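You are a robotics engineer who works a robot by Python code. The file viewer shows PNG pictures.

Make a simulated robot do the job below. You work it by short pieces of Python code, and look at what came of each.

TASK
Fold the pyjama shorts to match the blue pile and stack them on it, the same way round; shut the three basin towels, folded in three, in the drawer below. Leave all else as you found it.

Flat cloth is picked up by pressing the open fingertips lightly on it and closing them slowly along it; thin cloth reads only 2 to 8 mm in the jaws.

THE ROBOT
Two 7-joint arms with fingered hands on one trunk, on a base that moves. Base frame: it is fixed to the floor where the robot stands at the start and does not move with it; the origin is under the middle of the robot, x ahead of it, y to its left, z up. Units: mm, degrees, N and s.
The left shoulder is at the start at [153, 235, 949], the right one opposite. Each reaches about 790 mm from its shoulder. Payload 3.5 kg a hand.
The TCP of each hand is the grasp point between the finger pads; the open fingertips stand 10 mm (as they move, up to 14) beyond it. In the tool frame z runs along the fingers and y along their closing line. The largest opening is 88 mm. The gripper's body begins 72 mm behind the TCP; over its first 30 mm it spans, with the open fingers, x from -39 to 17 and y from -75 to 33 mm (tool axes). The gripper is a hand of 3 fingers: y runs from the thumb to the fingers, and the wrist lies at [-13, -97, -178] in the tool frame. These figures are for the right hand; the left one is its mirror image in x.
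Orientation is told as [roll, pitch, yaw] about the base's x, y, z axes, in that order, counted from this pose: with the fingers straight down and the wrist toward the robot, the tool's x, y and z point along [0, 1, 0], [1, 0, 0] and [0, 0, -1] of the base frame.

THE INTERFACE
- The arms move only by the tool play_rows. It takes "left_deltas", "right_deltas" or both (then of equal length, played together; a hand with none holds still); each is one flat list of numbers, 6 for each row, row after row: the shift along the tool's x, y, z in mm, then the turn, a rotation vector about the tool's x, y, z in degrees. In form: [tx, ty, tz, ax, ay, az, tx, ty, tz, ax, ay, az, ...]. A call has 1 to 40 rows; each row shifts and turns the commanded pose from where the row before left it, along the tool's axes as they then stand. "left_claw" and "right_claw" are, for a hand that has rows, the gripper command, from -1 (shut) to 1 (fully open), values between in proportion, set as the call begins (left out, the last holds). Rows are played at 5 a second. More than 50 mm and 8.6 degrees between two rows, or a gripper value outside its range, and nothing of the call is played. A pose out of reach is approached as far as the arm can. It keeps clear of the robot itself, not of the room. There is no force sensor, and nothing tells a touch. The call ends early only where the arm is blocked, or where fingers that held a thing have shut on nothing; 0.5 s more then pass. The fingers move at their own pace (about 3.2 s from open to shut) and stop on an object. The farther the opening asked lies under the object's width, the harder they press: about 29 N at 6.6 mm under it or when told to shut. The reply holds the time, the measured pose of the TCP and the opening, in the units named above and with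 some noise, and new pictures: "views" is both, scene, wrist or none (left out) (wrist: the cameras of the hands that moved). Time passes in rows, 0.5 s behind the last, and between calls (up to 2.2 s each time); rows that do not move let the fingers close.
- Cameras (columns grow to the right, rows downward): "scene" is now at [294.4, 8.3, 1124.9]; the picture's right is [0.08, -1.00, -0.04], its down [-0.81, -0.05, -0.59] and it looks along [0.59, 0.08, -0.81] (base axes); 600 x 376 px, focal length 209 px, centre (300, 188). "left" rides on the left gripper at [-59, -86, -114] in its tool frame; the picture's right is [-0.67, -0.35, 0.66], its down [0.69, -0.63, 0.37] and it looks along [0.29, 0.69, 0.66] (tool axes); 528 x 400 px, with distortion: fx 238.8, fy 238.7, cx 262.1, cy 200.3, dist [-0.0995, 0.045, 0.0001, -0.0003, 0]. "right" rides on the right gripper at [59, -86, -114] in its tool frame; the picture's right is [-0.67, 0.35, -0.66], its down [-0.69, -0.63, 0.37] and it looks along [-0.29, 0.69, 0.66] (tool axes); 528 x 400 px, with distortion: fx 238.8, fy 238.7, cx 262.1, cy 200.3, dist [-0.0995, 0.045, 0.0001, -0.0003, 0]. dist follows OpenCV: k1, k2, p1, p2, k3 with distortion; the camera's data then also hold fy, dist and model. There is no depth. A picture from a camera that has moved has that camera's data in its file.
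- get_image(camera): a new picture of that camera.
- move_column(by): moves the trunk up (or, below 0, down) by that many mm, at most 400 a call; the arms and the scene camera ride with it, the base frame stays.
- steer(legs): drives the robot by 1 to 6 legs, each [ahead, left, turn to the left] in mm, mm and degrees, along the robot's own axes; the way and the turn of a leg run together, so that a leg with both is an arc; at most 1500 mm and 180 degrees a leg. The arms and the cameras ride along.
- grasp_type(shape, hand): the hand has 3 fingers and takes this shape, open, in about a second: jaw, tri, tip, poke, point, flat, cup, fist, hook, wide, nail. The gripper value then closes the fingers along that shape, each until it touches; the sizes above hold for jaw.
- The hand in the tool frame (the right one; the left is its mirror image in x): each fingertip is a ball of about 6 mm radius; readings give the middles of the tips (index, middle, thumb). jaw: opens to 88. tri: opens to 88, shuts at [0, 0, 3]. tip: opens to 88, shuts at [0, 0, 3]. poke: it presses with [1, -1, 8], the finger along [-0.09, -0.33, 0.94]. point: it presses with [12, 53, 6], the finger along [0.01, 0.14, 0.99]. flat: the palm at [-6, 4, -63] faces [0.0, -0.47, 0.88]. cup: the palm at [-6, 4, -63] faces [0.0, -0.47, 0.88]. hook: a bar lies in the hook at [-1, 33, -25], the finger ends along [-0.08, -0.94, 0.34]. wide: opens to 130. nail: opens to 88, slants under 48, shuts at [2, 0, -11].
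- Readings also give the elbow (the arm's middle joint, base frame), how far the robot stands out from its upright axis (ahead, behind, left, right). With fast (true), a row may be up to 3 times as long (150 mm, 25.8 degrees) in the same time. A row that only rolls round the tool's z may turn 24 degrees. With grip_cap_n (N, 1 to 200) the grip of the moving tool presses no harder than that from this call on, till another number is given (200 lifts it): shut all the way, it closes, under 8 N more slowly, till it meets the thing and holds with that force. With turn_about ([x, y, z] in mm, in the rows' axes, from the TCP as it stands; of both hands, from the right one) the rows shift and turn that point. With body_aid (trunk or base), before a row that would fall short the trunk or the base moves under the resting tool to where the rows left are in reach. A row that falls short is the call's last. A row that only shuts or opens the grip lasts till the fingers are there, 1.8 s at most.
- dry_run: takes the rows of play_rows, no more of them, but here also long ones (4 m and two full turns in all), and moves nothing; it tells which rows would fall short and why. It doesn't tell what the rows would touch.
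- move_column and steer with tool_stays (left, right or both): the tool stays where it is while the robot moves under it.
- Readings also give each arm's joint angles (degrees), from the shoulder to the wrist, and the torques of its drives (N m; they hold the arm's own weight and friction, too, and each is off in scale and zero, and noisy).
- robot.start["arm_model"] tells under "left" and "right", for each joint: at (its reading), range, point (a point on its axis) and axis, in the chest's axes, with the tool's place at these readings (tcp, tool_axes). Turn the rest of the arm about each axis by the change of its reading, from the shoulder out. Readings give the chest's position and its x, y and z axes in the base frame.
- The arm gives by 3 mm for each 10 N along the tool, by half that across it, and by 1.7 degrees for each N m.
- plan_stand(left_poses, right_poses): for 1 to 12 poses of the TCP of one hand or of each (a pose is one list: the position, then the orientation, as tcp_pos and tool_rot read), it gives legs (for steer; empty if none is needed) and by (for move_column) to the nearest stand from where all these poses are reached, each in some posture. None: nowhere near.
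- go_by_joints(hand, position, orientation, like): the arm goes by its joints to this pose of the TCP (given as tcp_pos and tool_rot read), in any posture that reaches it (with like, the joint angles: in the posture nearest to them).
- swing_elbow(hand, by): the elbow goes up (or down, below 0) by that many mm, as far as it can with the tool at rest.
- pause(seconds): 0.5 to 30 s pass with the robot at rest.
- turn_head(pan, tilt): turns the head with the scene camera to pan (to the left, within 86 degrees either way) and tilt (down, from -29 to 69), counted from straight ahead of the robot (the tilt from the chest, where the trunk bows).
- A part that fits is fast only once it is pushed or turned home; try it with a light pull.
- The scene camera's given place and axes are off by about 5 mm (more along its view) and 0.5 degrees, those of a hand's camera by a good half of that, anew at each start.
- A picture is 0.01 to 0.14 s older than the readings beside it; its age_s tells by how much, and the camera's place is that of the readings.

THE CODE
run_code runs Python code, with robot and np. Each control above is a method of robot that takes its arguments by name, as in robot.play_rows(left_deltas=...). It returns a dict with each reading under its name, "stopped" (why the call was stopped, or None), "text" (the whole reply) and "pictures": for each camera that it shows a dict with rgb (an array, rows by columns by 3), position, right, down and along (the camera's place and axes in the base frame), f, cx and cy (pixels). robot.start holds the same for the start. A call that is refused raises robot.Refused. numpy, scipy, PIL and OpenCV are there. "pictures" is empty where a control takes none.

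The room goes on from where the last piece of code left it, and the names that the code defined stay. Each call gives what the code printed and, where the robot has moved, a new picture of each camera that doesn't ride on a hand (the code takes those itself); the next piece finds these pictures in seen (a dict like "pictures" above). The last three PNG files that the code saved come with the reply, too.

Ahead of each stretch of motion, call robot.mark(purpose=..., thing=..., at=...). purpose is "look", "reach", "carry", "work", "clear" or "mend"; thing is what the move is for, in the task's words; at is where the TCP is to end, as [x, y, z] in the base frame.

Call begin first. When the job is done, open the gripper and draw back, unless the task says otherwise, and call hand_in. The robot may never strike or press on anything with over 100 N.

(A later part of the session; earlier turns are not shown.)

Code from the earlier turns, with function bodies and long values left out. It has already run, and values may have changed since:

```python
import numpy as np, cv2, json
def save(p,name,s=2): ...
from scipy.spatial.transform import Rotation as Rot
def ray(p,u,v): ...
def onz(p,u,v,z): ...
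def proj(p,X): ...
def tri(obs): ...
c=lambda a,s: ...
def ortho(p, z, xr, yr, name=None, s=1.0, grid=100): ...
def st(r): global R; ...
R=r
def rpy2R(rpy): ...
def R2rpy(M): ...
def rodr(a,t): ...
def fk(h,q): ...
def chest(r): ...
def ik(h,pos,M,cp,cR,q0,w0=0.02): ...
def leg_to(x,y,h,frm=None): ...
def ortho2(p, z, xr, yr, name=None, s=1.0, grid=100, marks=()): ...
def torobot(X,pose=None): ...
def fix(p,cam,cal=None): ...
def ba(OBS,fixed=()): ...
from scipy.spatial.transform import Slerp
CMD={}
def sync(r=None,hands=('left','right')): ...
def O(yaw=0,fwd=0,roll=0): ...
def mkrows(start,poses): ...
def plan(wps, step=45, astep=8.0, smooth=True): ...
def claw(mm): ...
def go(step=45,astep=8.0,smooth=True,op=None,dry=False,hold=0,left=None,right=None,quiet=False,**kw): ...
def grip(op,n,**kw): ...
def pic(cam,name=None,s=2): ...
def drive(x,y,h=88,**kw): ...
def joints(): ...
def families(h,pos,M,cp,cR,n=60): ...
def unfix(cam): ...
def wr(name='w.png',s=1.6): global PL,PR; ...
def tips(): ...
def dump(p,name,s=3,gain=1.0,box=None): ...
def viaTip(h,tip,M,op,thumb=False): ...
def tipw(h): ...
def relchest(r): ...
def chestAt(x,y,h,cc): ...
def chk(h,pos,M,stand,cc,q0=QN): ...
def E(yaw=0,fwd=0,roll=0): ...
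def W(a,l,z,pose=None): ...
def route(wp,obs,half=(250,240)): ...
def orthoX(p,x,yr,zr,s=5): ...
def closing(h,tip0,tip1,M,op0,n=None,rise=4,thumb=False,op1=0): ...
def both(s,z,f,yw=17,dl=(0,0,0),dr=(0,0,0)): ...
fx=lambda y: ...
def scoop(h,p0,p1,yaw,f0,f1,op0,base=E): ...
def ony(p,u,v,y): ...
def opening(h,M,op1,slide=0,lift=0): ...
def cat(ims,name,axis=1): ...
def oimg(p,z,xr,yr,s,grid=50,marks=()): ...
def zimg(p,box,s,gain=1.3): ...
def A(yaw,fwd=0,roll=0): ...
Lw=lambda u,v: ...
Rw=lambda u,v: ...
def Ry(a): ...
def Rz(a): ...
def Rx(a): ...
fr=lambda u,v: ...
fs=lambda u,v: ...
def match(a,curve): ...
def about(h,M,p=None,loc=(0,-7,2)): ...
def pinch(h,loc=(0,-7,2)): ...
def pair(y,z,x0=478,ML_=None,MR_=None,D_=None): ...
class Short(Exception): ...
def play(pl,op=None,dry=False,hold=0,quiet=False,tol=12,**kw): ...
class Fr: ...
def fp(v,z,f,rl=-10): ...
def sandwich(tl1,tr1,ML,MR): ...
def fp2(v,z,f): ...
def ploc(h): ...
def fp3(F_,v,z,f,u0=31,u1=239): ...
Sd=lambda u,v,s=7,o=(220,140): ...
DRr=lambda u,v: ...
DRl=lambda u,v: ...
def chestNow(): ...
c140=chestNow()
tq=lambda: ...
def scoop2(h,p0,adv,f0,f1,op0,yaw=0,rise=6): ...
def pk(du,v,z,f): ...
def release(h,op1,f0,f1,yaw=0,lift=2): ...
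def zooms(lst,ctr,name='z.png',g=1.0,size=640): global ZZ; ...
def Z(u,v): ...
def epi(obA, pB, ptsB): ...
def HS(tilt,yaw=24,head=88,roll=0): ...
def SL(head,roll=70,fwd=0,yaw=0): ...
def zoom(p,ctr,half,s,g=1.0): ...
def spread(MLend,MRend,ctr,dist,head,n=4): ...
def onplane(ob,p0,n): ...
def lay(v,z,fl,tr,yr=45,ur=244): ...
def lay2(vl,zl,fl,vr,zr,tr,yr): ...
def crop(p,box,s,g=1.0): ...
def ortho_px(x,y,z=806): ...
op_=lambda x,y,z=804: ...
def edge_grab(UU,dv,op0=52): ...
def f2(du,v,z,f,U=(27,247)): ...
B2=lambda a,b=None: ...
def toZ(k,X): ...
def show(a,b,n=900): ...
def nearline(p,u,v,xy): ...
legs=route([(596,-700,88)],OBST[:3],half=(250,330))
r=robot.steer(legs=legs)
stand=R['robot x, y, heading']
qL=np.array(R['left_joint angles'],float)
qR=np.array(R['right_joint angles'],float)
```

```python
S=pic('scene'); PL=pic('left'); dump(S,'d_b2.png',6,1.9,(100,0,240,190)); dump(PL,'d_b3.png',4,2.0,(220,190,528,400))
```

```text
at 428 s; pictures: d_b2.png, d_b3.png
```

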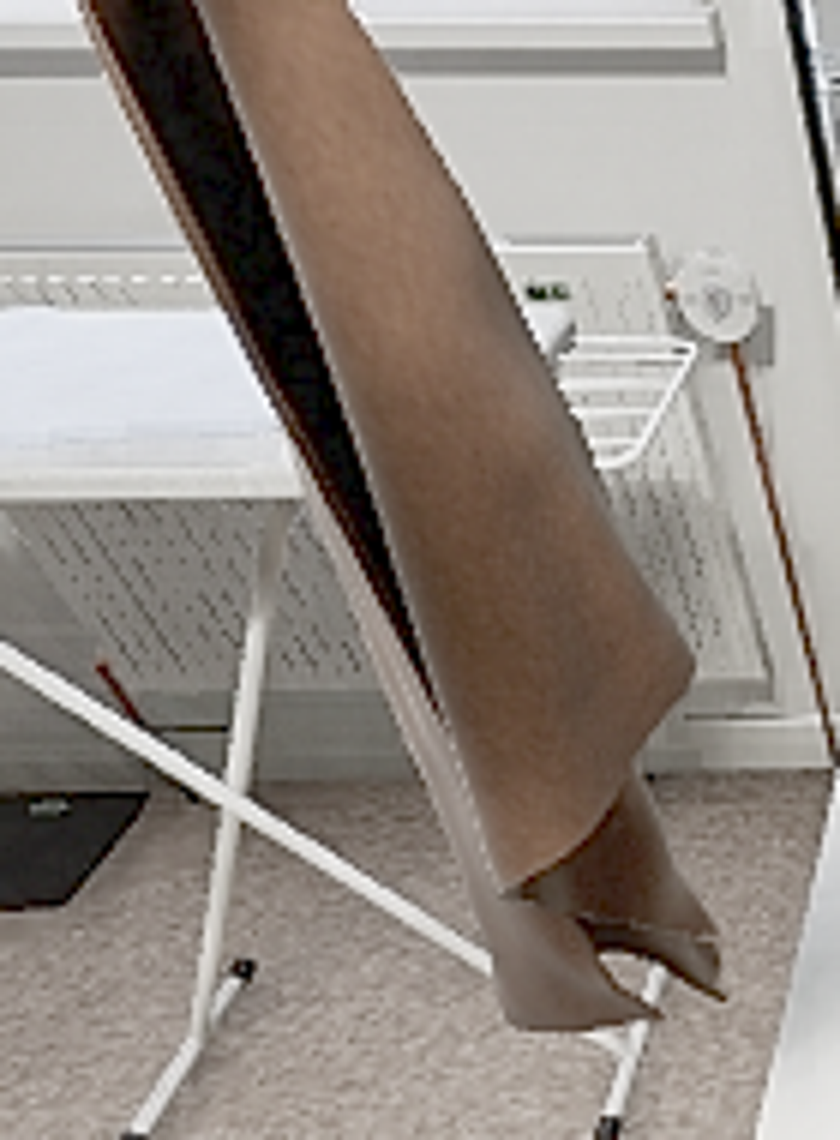

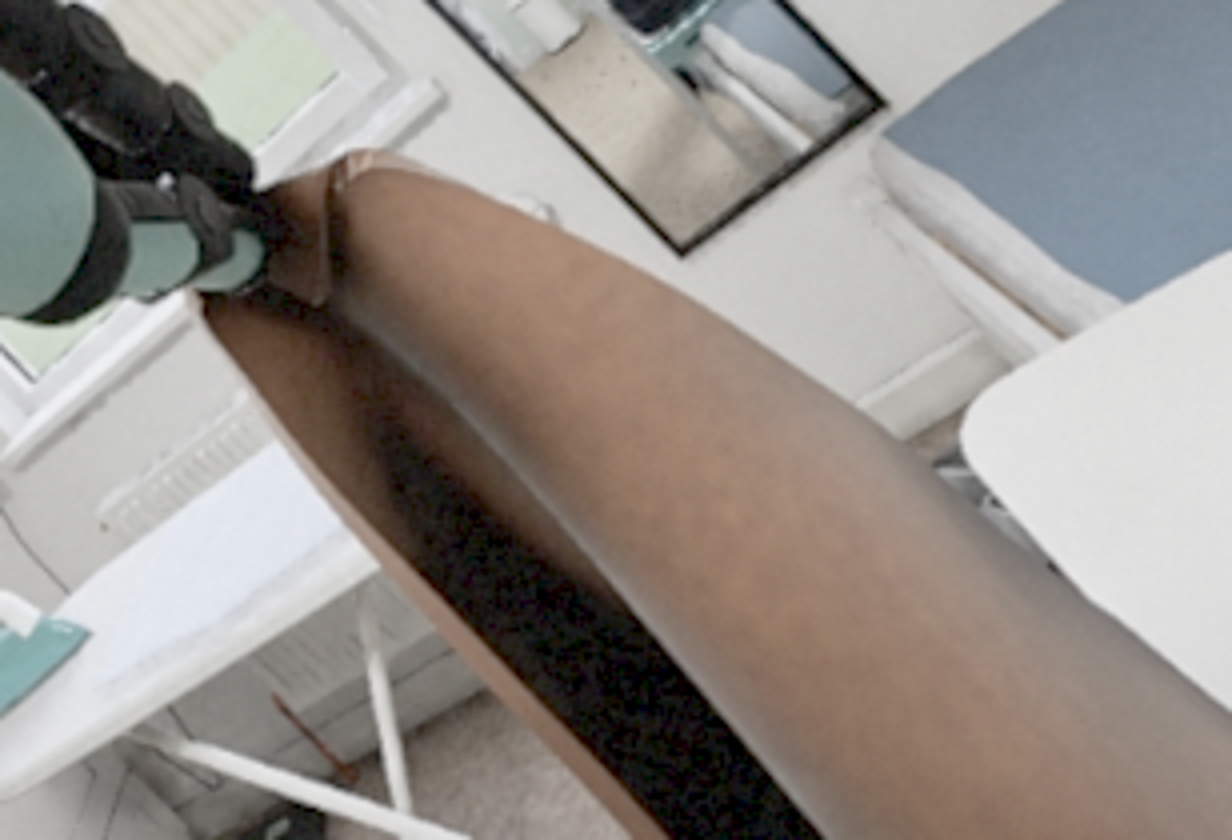

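```python
def SR(head,roll=70,fwd=0,yaw=0): return Rz(head-90+yaw)@Ry(roll)@A(90,fwd)
print(nearline(S,100+c(695,6),c(670,6),(385,-87)),nearline(S,100+c(695,6),c(670,6),(400,-60)))
wL=[(W(555,135,1300),A(88,46))]
wR=[(W(535,-85,1055),SR(88,68,0,0))]
print(wL[0][0],wR[0][0]); chk('right',*wR[0],stand,c140,qR); chk('right',W(555,40,1055),SR(88,75,0,10),stand,c140,qR)
d=go(left=wL,right=wR,dry=True,astep=7)
if 'every row' in d['text']:
    robot.mark(purpose='reach',thing='brown basin towel, second corner',at=[float(x) for x in wR[0][0]])
    r=go(left=wL,right=wR,astep=7,op={'right':34},hold=2); joints(); tips()
    S=pic('scene','s_b5.png',2.5); wr('w_b5.png')
```

```text
[ 454.  -64. 1057.] [ 447.  -44. 1045.]
[ 481.95 -131.23 1300.  ] [ 701.12 -158.89 1055.  ]
right [ 701. -159. 1055.] err 0 [ 43.  34.  -6. 114.  84. -74.  88.] elb [ 983. -446.  923.] wr [ 867. -262. 1110.]
right [ 577. -135. 1055.] err 0 [ 53.  19. -16.  99.  81. -64.  78.] elb [ 898. -400.  925.] wr [ 764. -206. 1089.]
DRY 10 every row is in reach
left fingertips at the last pose, as now bent (base frame): [[489.0, -123.0, 1300.0], [474.0, -127.0, 1298.0], [484.0, -133.0, 1292.0]]
right fingertips at the last pose, as now bent (base frame): [[698.0, -132.0, 1058.0], [703.0, -132.0, 1045.0], [698.0, -185.0, 1053.0]]
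t: 433.0 | stopped: None | left_tcp_pos: [483.4, -130.8, 1300.1] | left_tool_rot: [0.4, -46.0, 87.8] | left_opening: 0.0 | right_tcp_pos: [702.3, -158.8, 1054.8] | right_tool_rot: [68.0, -0.1, 88.0] | right_opening: 32.1 | robot x, y, heading: [597.6, -690.6, 88.0]
[[93.6, 50.3, -26.9, 114.8, 70.8, -122.1, 94.3], [43.4, 38.4, -9.2, 115.5, 83.5, -68.9, 89.9]] [[245.0, -328.0, 1170.0], [1004.0, -447.0, 935.0]] [-198.0, 256.0]
tips [[-6.0, 5.9, 4.6], [9.5, 0.9, 2.8], [-0.6, -7.0, 3.8]] [[4.5, 22.8, 4.0], [-8.4, 22.7, 4.5], [0.0, -23.6, 2.4]]
at 434 s; pictures: scene, s_b5.png, w_b5.png
```

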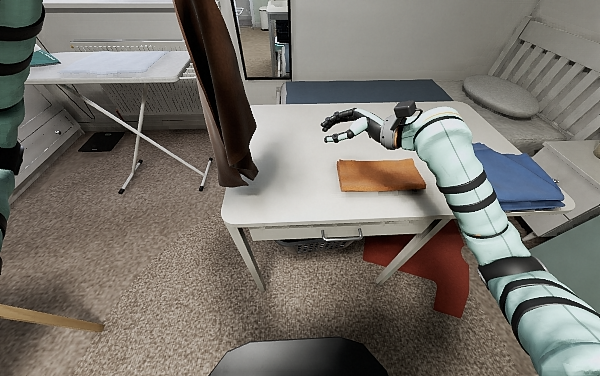

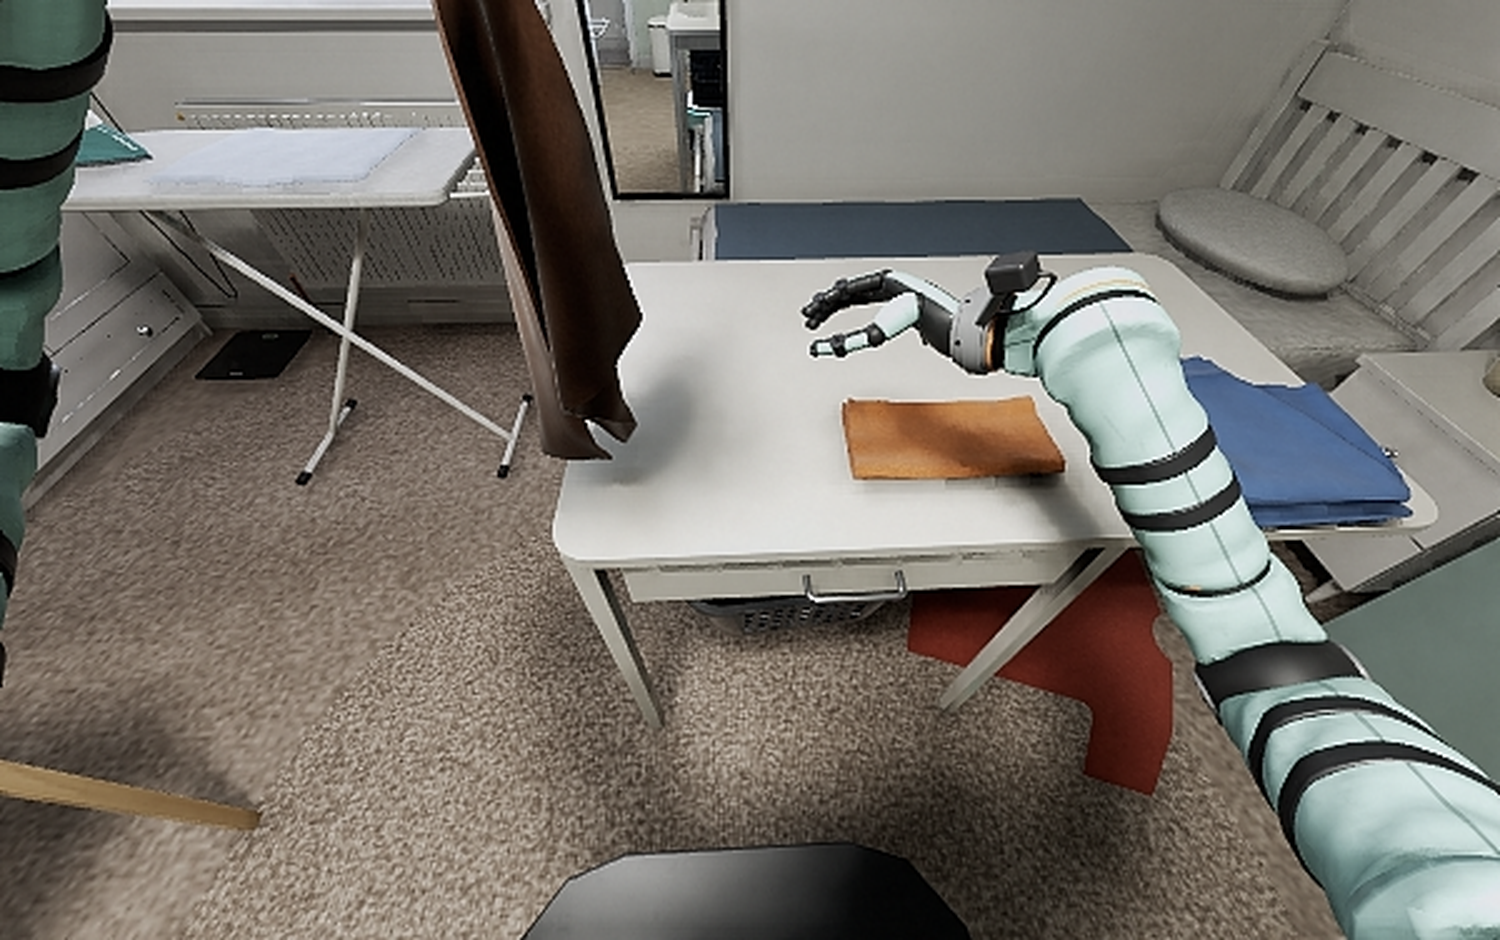

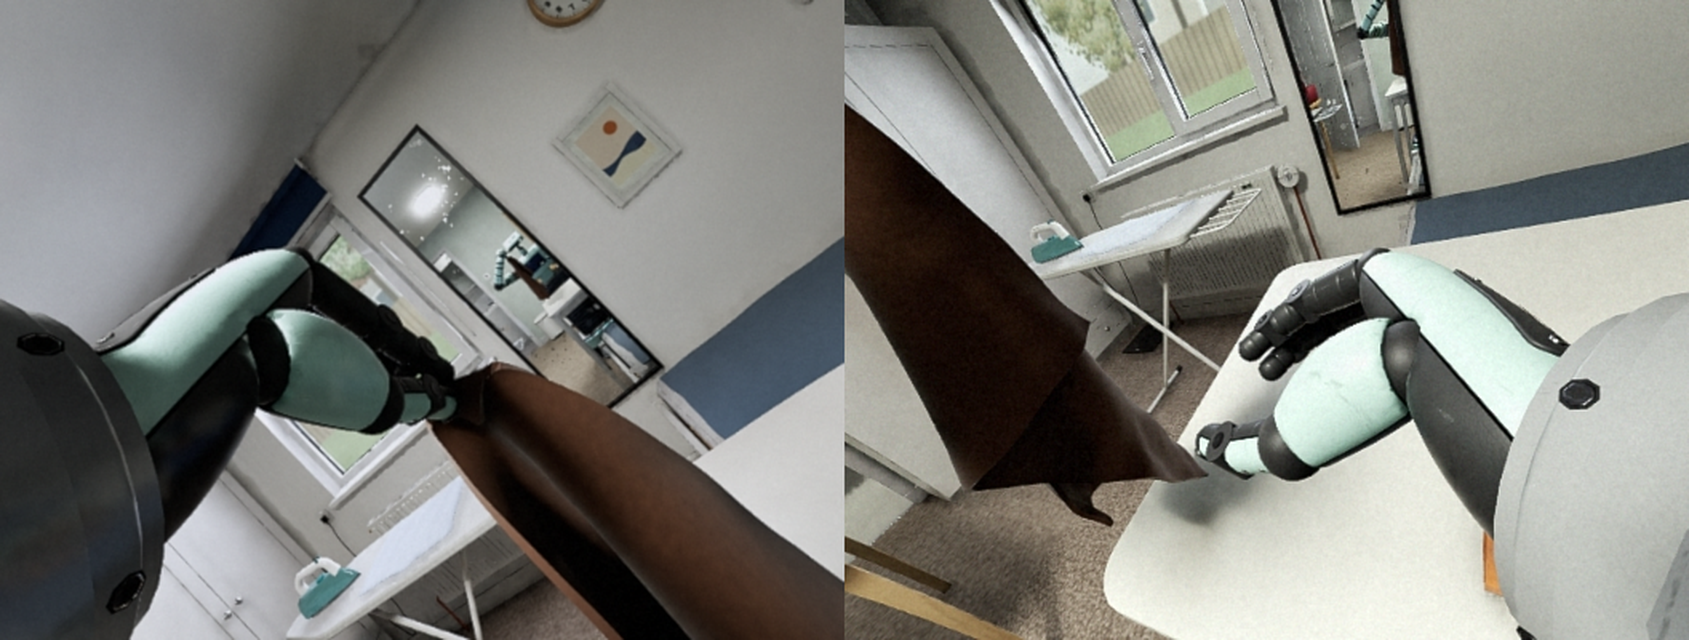

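```python
S=pic('scene'); PR=pic('right')
zooms([(S,50),(PR,100)],(530,-125,1035),'zb10.png',g=0.45,size=900)
```

```text
at 436 s; pictures: zb10.png
```

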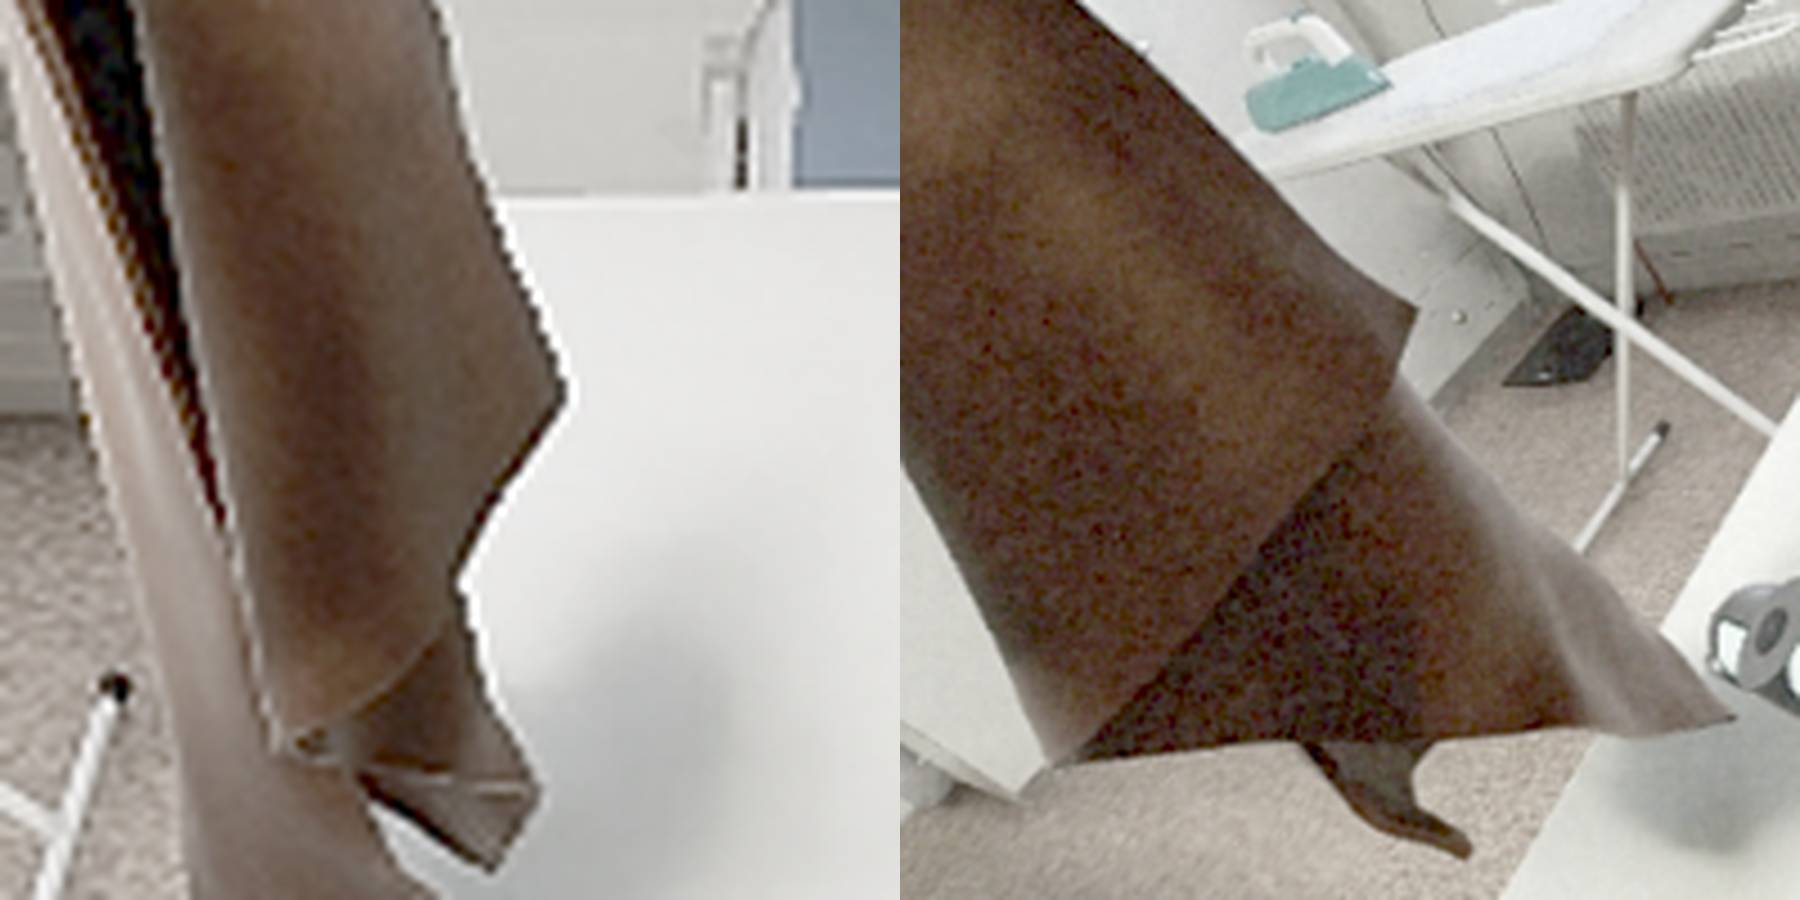

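```python
K=tri([Z(568,395),Z(1418,308)]); print('corner',K,np.linalg.norm(K[0]-CMD['left'][0]))
print('fold',tri([Z(280,752),Z(1050,765)]))
longR=[Z(1418,308),Z(1392,385),Z(1340,455),Z(1200,615),Z(1050,765)]
for q_ in ((520,460),(480,520),(455,590),(400,680)): print('long',epi(Z(*q_),PR,longR))
shR=[Z(1418,308),Z(1335,260),Z(1255,175),Z(1080,0)]
for q_ in ((530,290),(495,200),(455,90)): print('short',epi(Z(*q_),PR,shR))
print('bottom',tri([Z(495,870),Z(1735,717)]))
```

```text
corner (array([ 559.9, -109.2, 1052.7]), [10.6, 10.6]) 260.2276671398162
fold (array([ 493.6, -210.4, 1019.4]), [2.1, 2.1])
long (array([ 549.3, -143.6, 1045.4]), 0.0)
long (array([ 539.8, -159.6, 1040.5]), 0.2)
long (array([ 535.1, -182.1, 1038.1]), 0.1)
long (array([ 524.2, -208.5, 1034.7]), 0.0)
short (array([ 552.8, -101.4, 1065.2]), 0.0)
short (array([ 549. , -107.5, 1092.3]), 0.1)
short (array([ 544.4, -108.1, 1118.4]), 0.3)
bottom (array([501.2, -66.9, 819.7]), [1.5, 1.5])
at 436 s; pictures: none, as the robot has not moved
```

```python
print(epi(Z(568,395),PR,longR))
o,d=ray(*Z(1418,308))
for t in range(250,380,15):
    X=o+d*t; print(t,X.round(),round(np.linalg.norm(X-CMD['left'][0])),toZ(0,X))
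S=pic('scene'); PR=pic('right')
accS=np.mean([pic('scene')['rgb'].astype(float) for _ in range(4)],0); accR=np.mean([pic('right')['rgb'].astype(float) for _ in range(4)],0)
S2=dict(S,rgb=accS.astype(np.uint8)); PR2=dict(PR,rgb=accR.astype(np.uint8))
zooms([(S2,25),(PR2,45)],(550,-115,1058),'zb11.png',g=0.45,size=900)
```

```text
(array([ 561.2, -127.8, 1052.5]), 0.1)
250 [ 585. -119. 1072.] 251 (658, 301)
265 [ 573. -112. 1067.] 251 (611, 303)
280 [ 561. -104. 1062.] 252 (565, 306)
295 [ 549.  -96. 1057.] 254 (521, 308)
310 [ 537.  -89. 1052.] 257 (478, 310)
325 [ 525.  -81. 1048.] 261 (437, 313)
340 [ 513.  -73. 1043.] 265 (397, 315)
355 [ 501.  -65. 1038.] 271 (358, 317)
370 [ 489.  -58. 1033.] 277 (320, 319)
at 439 s; pictures: zb11.png
```

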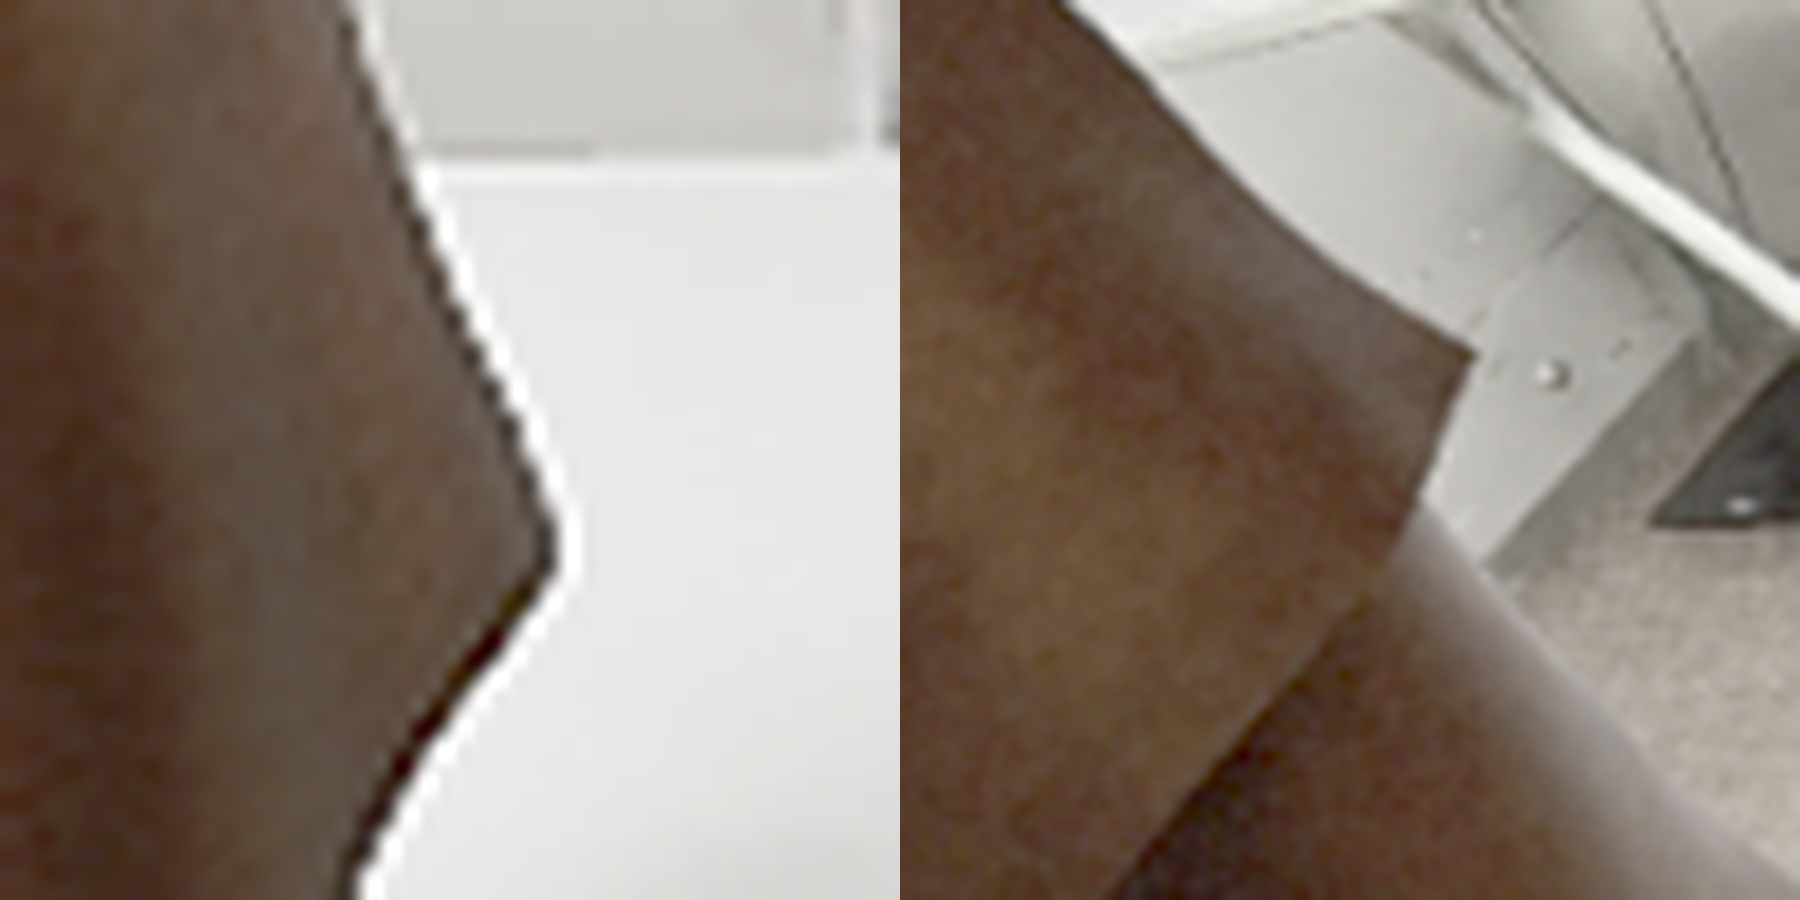

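```python
G=np.array([490,-120,1300.])
Kp=G+Rz(-58)@np.array([70,31,-240.]); print(Kp)
MR2=SR(88,75,0,24); print(MR2.round(2))
wL=[(G,A(30,46))]; wR=[(Kp+[0,0,12]-MR2[:,2]*58,MR2)]
qL=np.array(R['left_joint angles'],float); qR=np.array(R['right_joint angles'],float)
chk('left',*wL[0],stand,c140,qL); chk('right',*wR[0],stand,c140,qR)
d=go(left=wL,right=wR,dry=True,astep=5.5)
if 'every row' in d['text']:
    robot.mark(purpose='reach',thing='brown basin towel, second corner',at=[float(x) for x in wR[0][0]])
    r=go(left=wL,right=wR,astep=5.5,hold=2); joints(); tips()
    for _ in range(3): S=pic('scene')
    PR=pic('right'); zooms([(S,45),(PR,110)],Kp,'zb12.png',g=0.5,size=900)
```

```text
[ 553.38 -162.94 1060.  ]
[[-0.24 -0.37 -0.9 ]
 [-0.1   0.93 -0.36]
 [ 0.97 -0.   -0.26]]
left [ 490. -120. 1300.] err 0 [  82.   30.   15.   90.  104. -105.   22.] elb [ 304. -307. 1085.] wr [ 315. -207. 1354.]
right [ 605. -142. 1087.] err 0 [ 59.  23. -11.  89. 108. -77.  66.] elb [ 909. -378.  958.] wr [ 804. -166. 1121.]
DRY 11 every row is in reach
left fingertips at the last pose, as now bent (base frame): [[501.0, -121.0, 1300.0], [489.0, -110.0, 1298.0], [490.0, -121.0, 1292.0]]
right fingertips at the last pose, as now bent (base frame): [[593.0, -122.0, 1090.0], [596.0, -120.0, 1077.0], [612.0, -164.0, 1086.0]]
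t: 442.1 | stopped: None | left_tcp_pos: [490.9, -119.5, 1299.8] | left_tool_rot: [-0.2, -46.0, 30.1] | left_opening: 0.0 | right_tcp_pos: [605.5, -141.2, 1087.0] | right_tool_rot: [75.1, 0.0, 112.2] | right_opening: 32.1 | robot x, y, heading: [597.6, -690.6, 88.0]
[[80.5, 47.8, -3.8, 89.8, 112.3, -80.7, 15.5], [59.8, 26.5, -14.8, 90.3, 109.3, -71.9, 65.8]] [[229.0, -334.0, 1112.0], [927.1, -377.0, 967.0]] [-198.0, 256.0]
tips [[-6.2, 0.3, 3.4], [8.7, -5.7, -1.8], [1.2, 5.0, 0.1]] [[4.5, 22.8, 4.0], [-8.4, 22.7, 4.5], [0.0, -23.6, 2.4]]
at 443 s; pictures: scene, zb12.png
```

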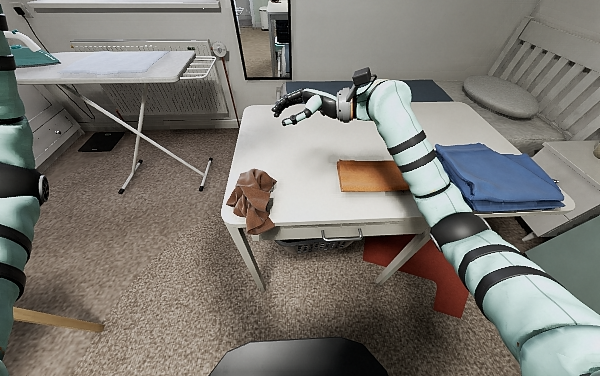

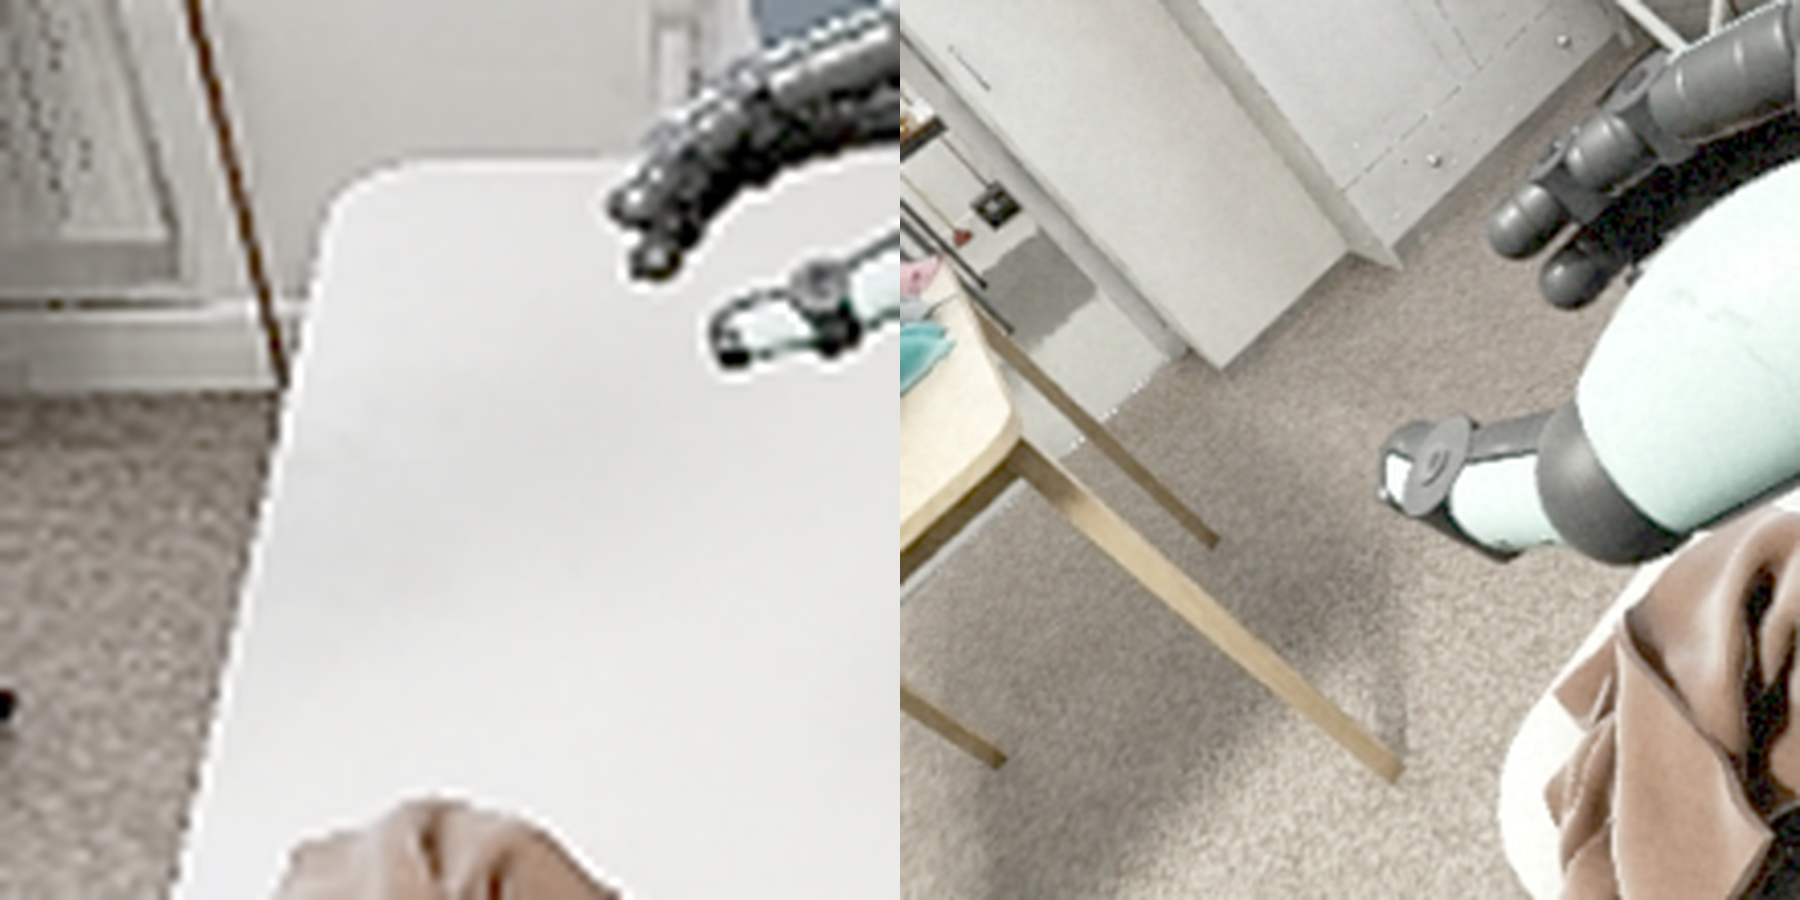

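```python
S=pic('scene'); wr('w_b6.png'); 
acc=np.mean([pic('scene')['rgb'].astype(float) for _ in range(4)],0); S=dict(S,rgb=acc.astype(np.uint8))
zooms([(S,45),(PR,75)],(490,-140,810),'zb13.png',g=0.8,size=900)
ortho2(S,815,(380,680),(-300,0),'o_b2.png',s=3,grid=50)
PB4=dict(S=S,R=PR)
```

```text
at 443 s; pictures: w_b6.png, zb13.png, o_b2.png
```

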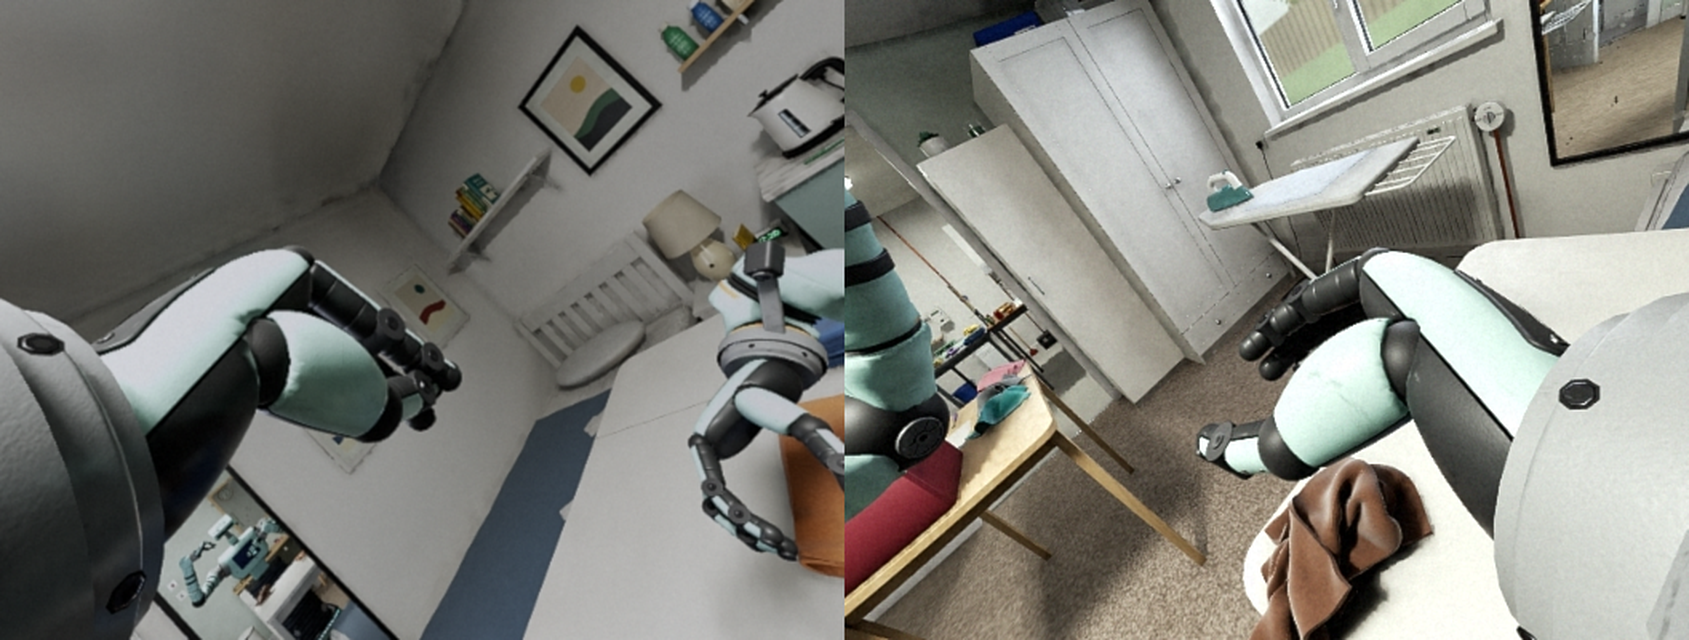

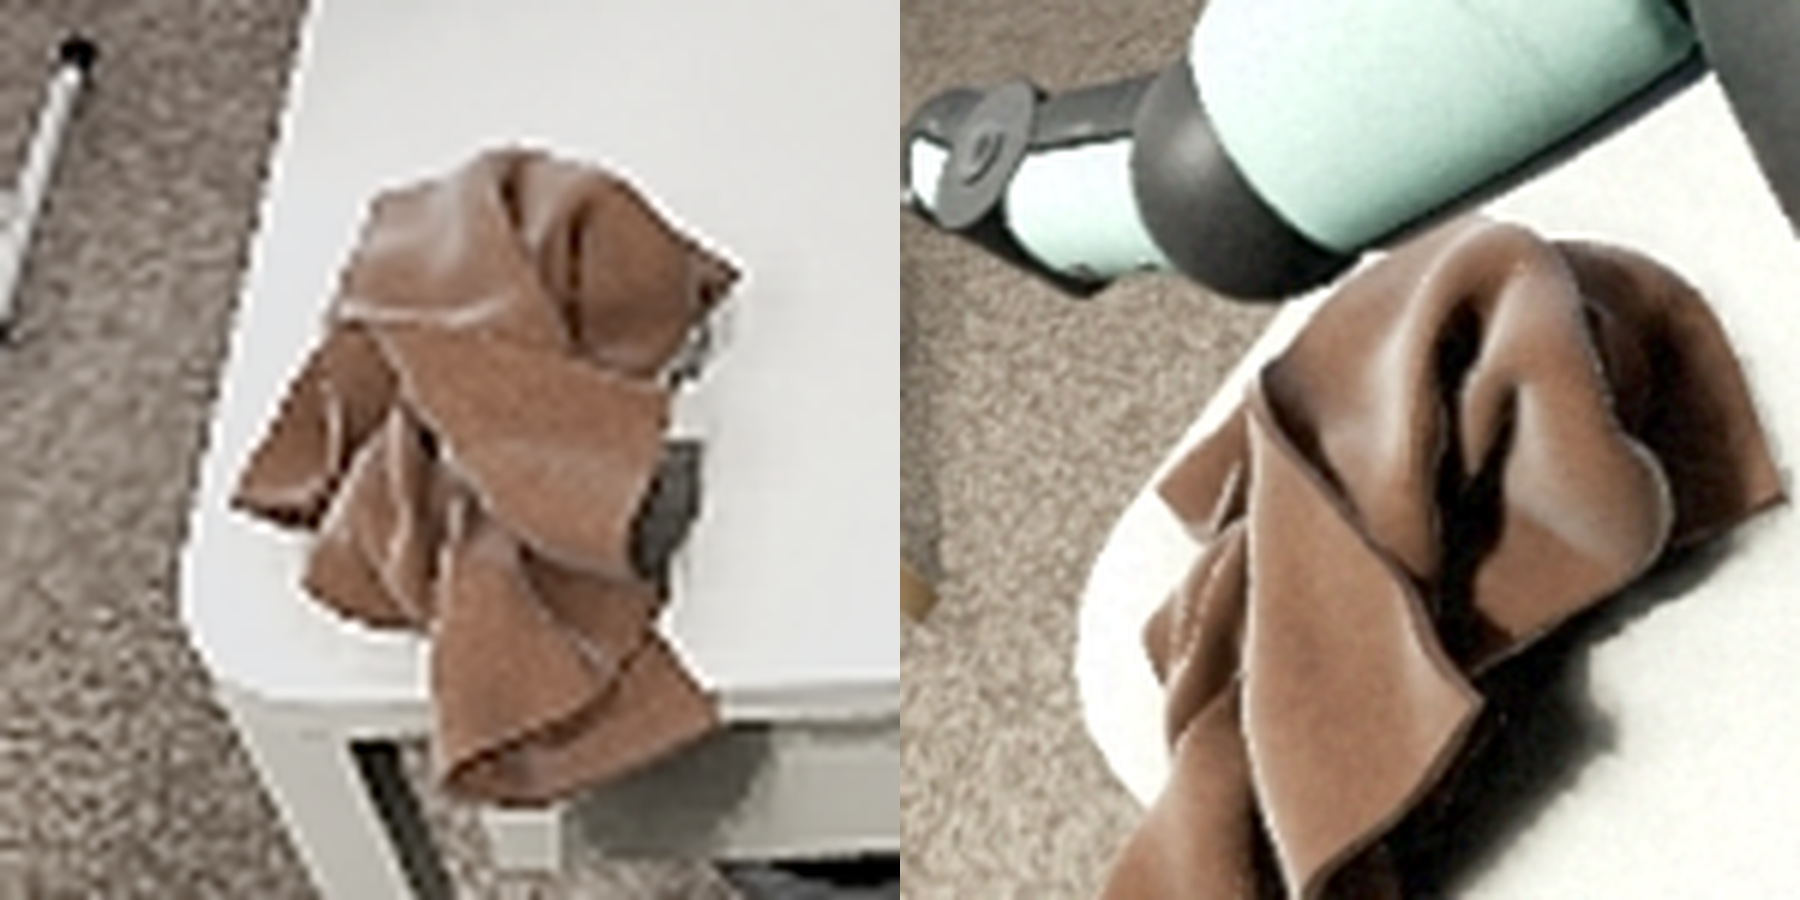

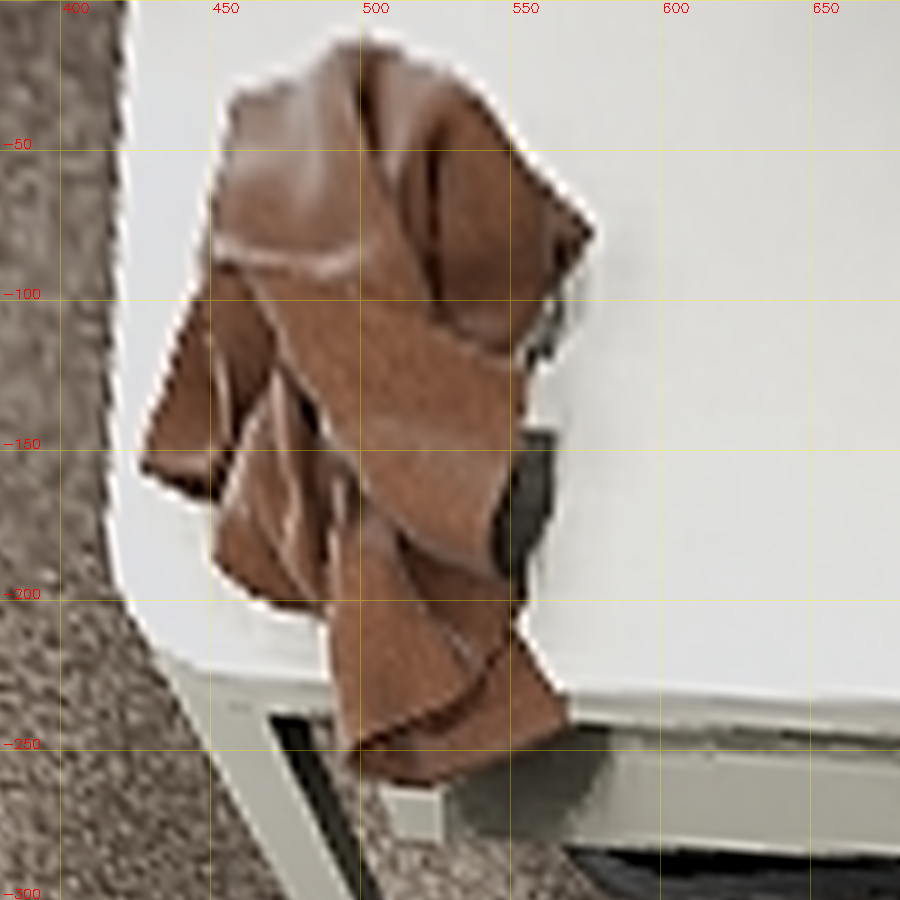

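```python
PR=PB4['R']
K1=tri([Z(668,392),Z(1482,705)]); print('K1',K1)
print('K2',tri([Z(742,272),Z(1786,495)]),'K3',tri([Z(232,503),Z(1157,490)]))
e2=[Z(1482,705),Z(1440,765),Z(1390,835),Z(1300,900)]
for q_ in ((662,450),(640,505),(630,545)): print('E2',epi(Z(*q_),PR,e2))
e1=[Z(1482,705),Z(1435,650),Z(1410,595),Z(1340,510),Z(1255,410)]
for q_ in ((620,378),(570,358),(480,335),(390,325)): print('E1',epi(Z(*q_),PR,e1))
print('lobe',tri([Z(660,375),Z(1668,520)]), epi(Z(640,385),PR,[Z(1668,520),Z(1620,590),Z(1540,630),Z(1470,670)]))
dump(PR,'d_b4.png',7,1.4,(240,275,400,400))
```

```text
K1 (array([ 558.5, -151.3,  848.6]), [0.2, 0.2])
K2 (array([577. , -68.1, 806.8]), [1.3, 1.3]) K3 (array([ 426.7, -155.5,  815.7]), [1.1, 1.1])
E2 (array([ 557.4, -174.2,  851.1]), 0.0)
E2 (array([ 550.9, -189.1,  846.4]), 0.0)
E2 (array([ 547.4, -202.4,  848. ]), 1.4)
E1 (array([ 545.4, -148.4,  852.4]), 0.1)
E1 (array([ 531.1, -141.6,  854.8]), 0.1)
E1 (array([ 506.2, -135.6,  860.3]), 0.0)
E1 (array([ 480.3, -129.8,  860.2]), 0.1)
lobe (array([544.2, -81.4, 776.4]), [5.1, 5.1]) (array([542.9, -98.5, 787.4]), 0.1)
at 443 s; pictures: d_b4.png
```

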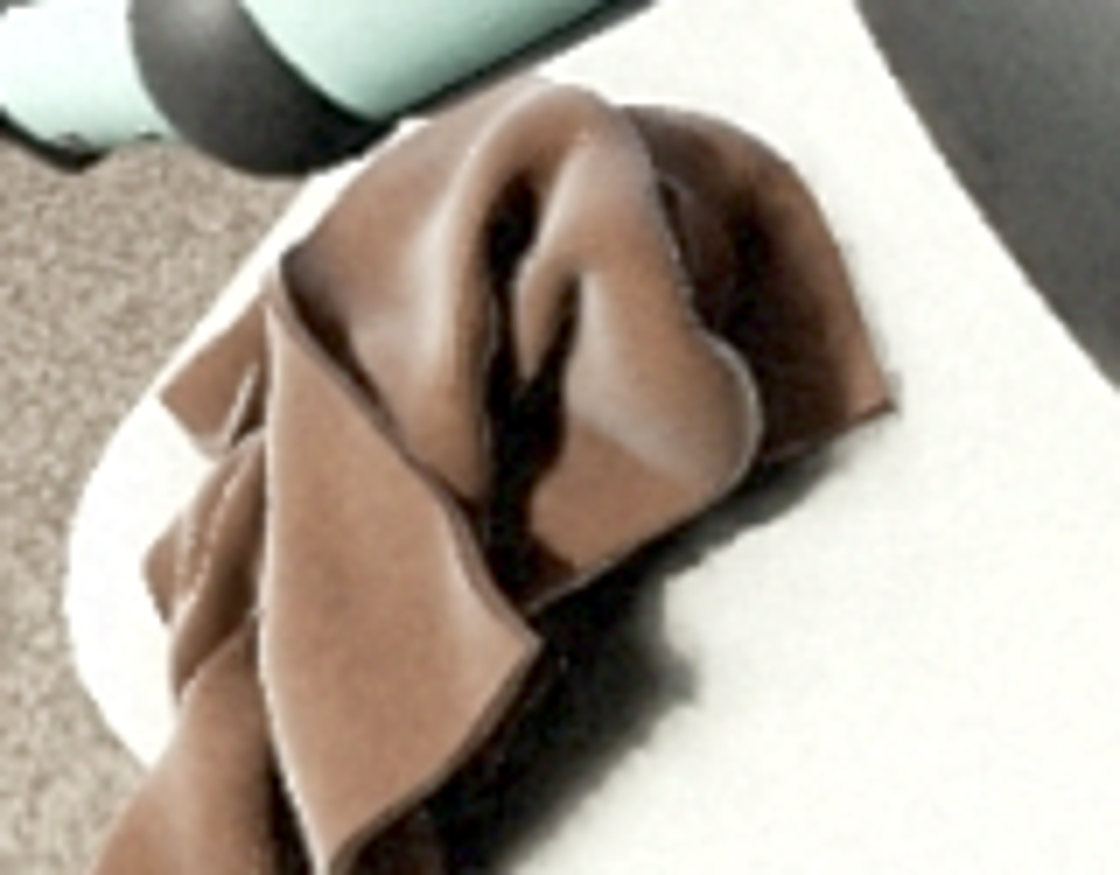

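```python
stand=R['robot x, y, heading']; print(R['t'],stand,CMD['left'][0],CMD['right'][0])
K1p=np.array([558.5,-151.3,848.6]); e1d=np.array([np.cos(np.radians(165)),np.sin(np.radians(165)),0]); e2d=np.array([np.cos(np.radians(257)),np.sin(np.radians(257)),0])
MK=A(160,44)
Tth=K1p+e1d*14+e2d*15+[0,0,-10]     # thumb tip under the flap
wpre=viaTip('right',Tth-e1d*50+[0,0,6],MK,26,True); wg=viaTip('right',Tth,MK,26,True)
qR=np.array(R['right_joint angles'],float); qL=np.array(R['left_joint angles'],float)
mid=(np.array([625,-165,965.]),Slerp([0,1],Rot.from_matrix([CMD['right'][1],MK]))(0.6).as_matrix())
q=qR
for a_ in (mid,wpre,wg): q=chk('right',*a_,stand,c140,q)
wLp=(W(500,250,1045),SL(88,62)); midL=(W(530,215,1170),Slerp([0,1],Rot.from_matrix([CMD['left'][1],wLp[1]]))(0.55).as_matrix())
chk('left',*wLp,stand,c140,qL)
d=go(left=[midL,wLp],right=[mid,wpre],step=[34,24],astep=7,dry=True)
print('camera at',wg[0]+MK@[59,-86,-114],'wrist',wg[0]+MK@[-13,-97,-178])
```

```text
442.1 [597.6, -690.6, 88.0] [ 490. -120. 1300.] [ 605.33 -141.95 1087.01]
right [ 625. -165.  965.] err 0 [ 43.  20. -11.  96. 103. -72.   8.] elb [ 914. -440.  892.] wr [ 816. -203. 1021.]
right [ 578. -171.  860.] err 0 [ 34.   8. -13.  90.  95. -65. -41.] elb [ 861. -486.  851.] wr [ 764. -225.  920.]
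right [ 530. -158.  854.] err 0 [ 38.   2. -15.  82.  91. -61. -44.] elb [ 827. -471.  859.] wr [ 716. -212.  914.]
left [ 365. -182. 1045.] err 0 [ 25.  58.  10. 112. 114. -71.  67.] elb [ 116. -507.  972.] wr [ 199. -273. 1117.]
DRY 13 every row is in reach
left fingertips at the last pose, as now bent (base frame): [[373.0, -180.0, 1050.0], [362.0, -189.0, 1038.0], [365.0, -178.0, 1045.0]]
right fingertips at the last pose, as now bent (base frame): [[559.0, -168.0, 872.0], [564.0, -155.0, 872.0], [593.0, -175.0, 840.0]]
camera at [ 642.1  -261.65  875.85] wrist [ 715.93 -211.91  914.25]
at 443 s; pictures: scene
```

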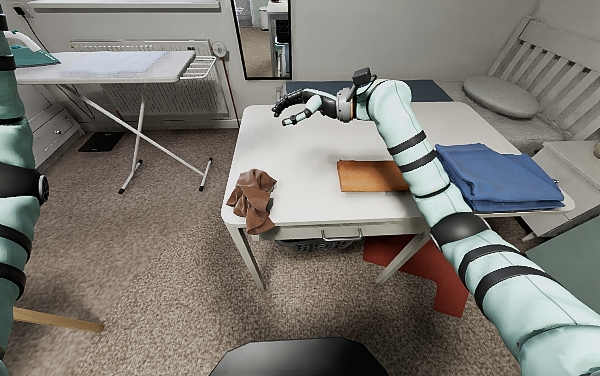

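```python
robot.mark(purpose='mend',thing='brown basin towel that slipped: pick it up again by its raised corner',at=[float(x) for x in wg[0]])
r=go(left=[midL,wLp],right=[mid,wpre],step=[34,24],astep=7,op={'left':34,'right':26}); joints(); tips(); print(tipw('right'))
S=pic('scene'); PR=pic('right'); PL=pic('left')
zooms([(S,40),(PR,110)],(550,-160,840),'zb14.png',g=0.7,size=900); print(toZ(0,K1p),toZ(1,K1p),toZ(1,Tth))
```

```text
t: 446.9 | stopped: None | left_tcp_pos: [366.5, -180.6, 1043.6] | left_tool_rot: [-61.8, -0.1, 88.2] | left_opening: 34.0 | right_tcp_pos: [578.6, -170.3, 858.8] | right_tool_rot: [0.2, -44.0, 159.7] | right_opening: 25.1 | robot x, y, heading: [597.5, -690.6, 88.0]
[[24.6, 60.9, 8.3, 112.0, 114.6, -67.2, 65.5], [34.7, 12.5, -18.0, 90.9, 96.6, -58.7, -40.8]] [[111.0, -512.0, 983.0], [884.0, -481.0, 856.0]] [-198.0, 256.0]
tips [[-4.5, 23.2, 3.2], [10.4, 22.5, 2.5], [-0.4, -22.9, 3.0]] [[5.4, 18.5, 2.8], [-8.4, 19.1, 3.1], [1.2, -20.0, 3.2]]
[[ 562.4 -170.1  869.7]
 [ 566.6 -156.9  869.8]
 [ 589.6 -175.7  842.6]]
(484, 405) (1428, 468) (1324, 426)
at 447 s; pictures: scene, zb14.png
```

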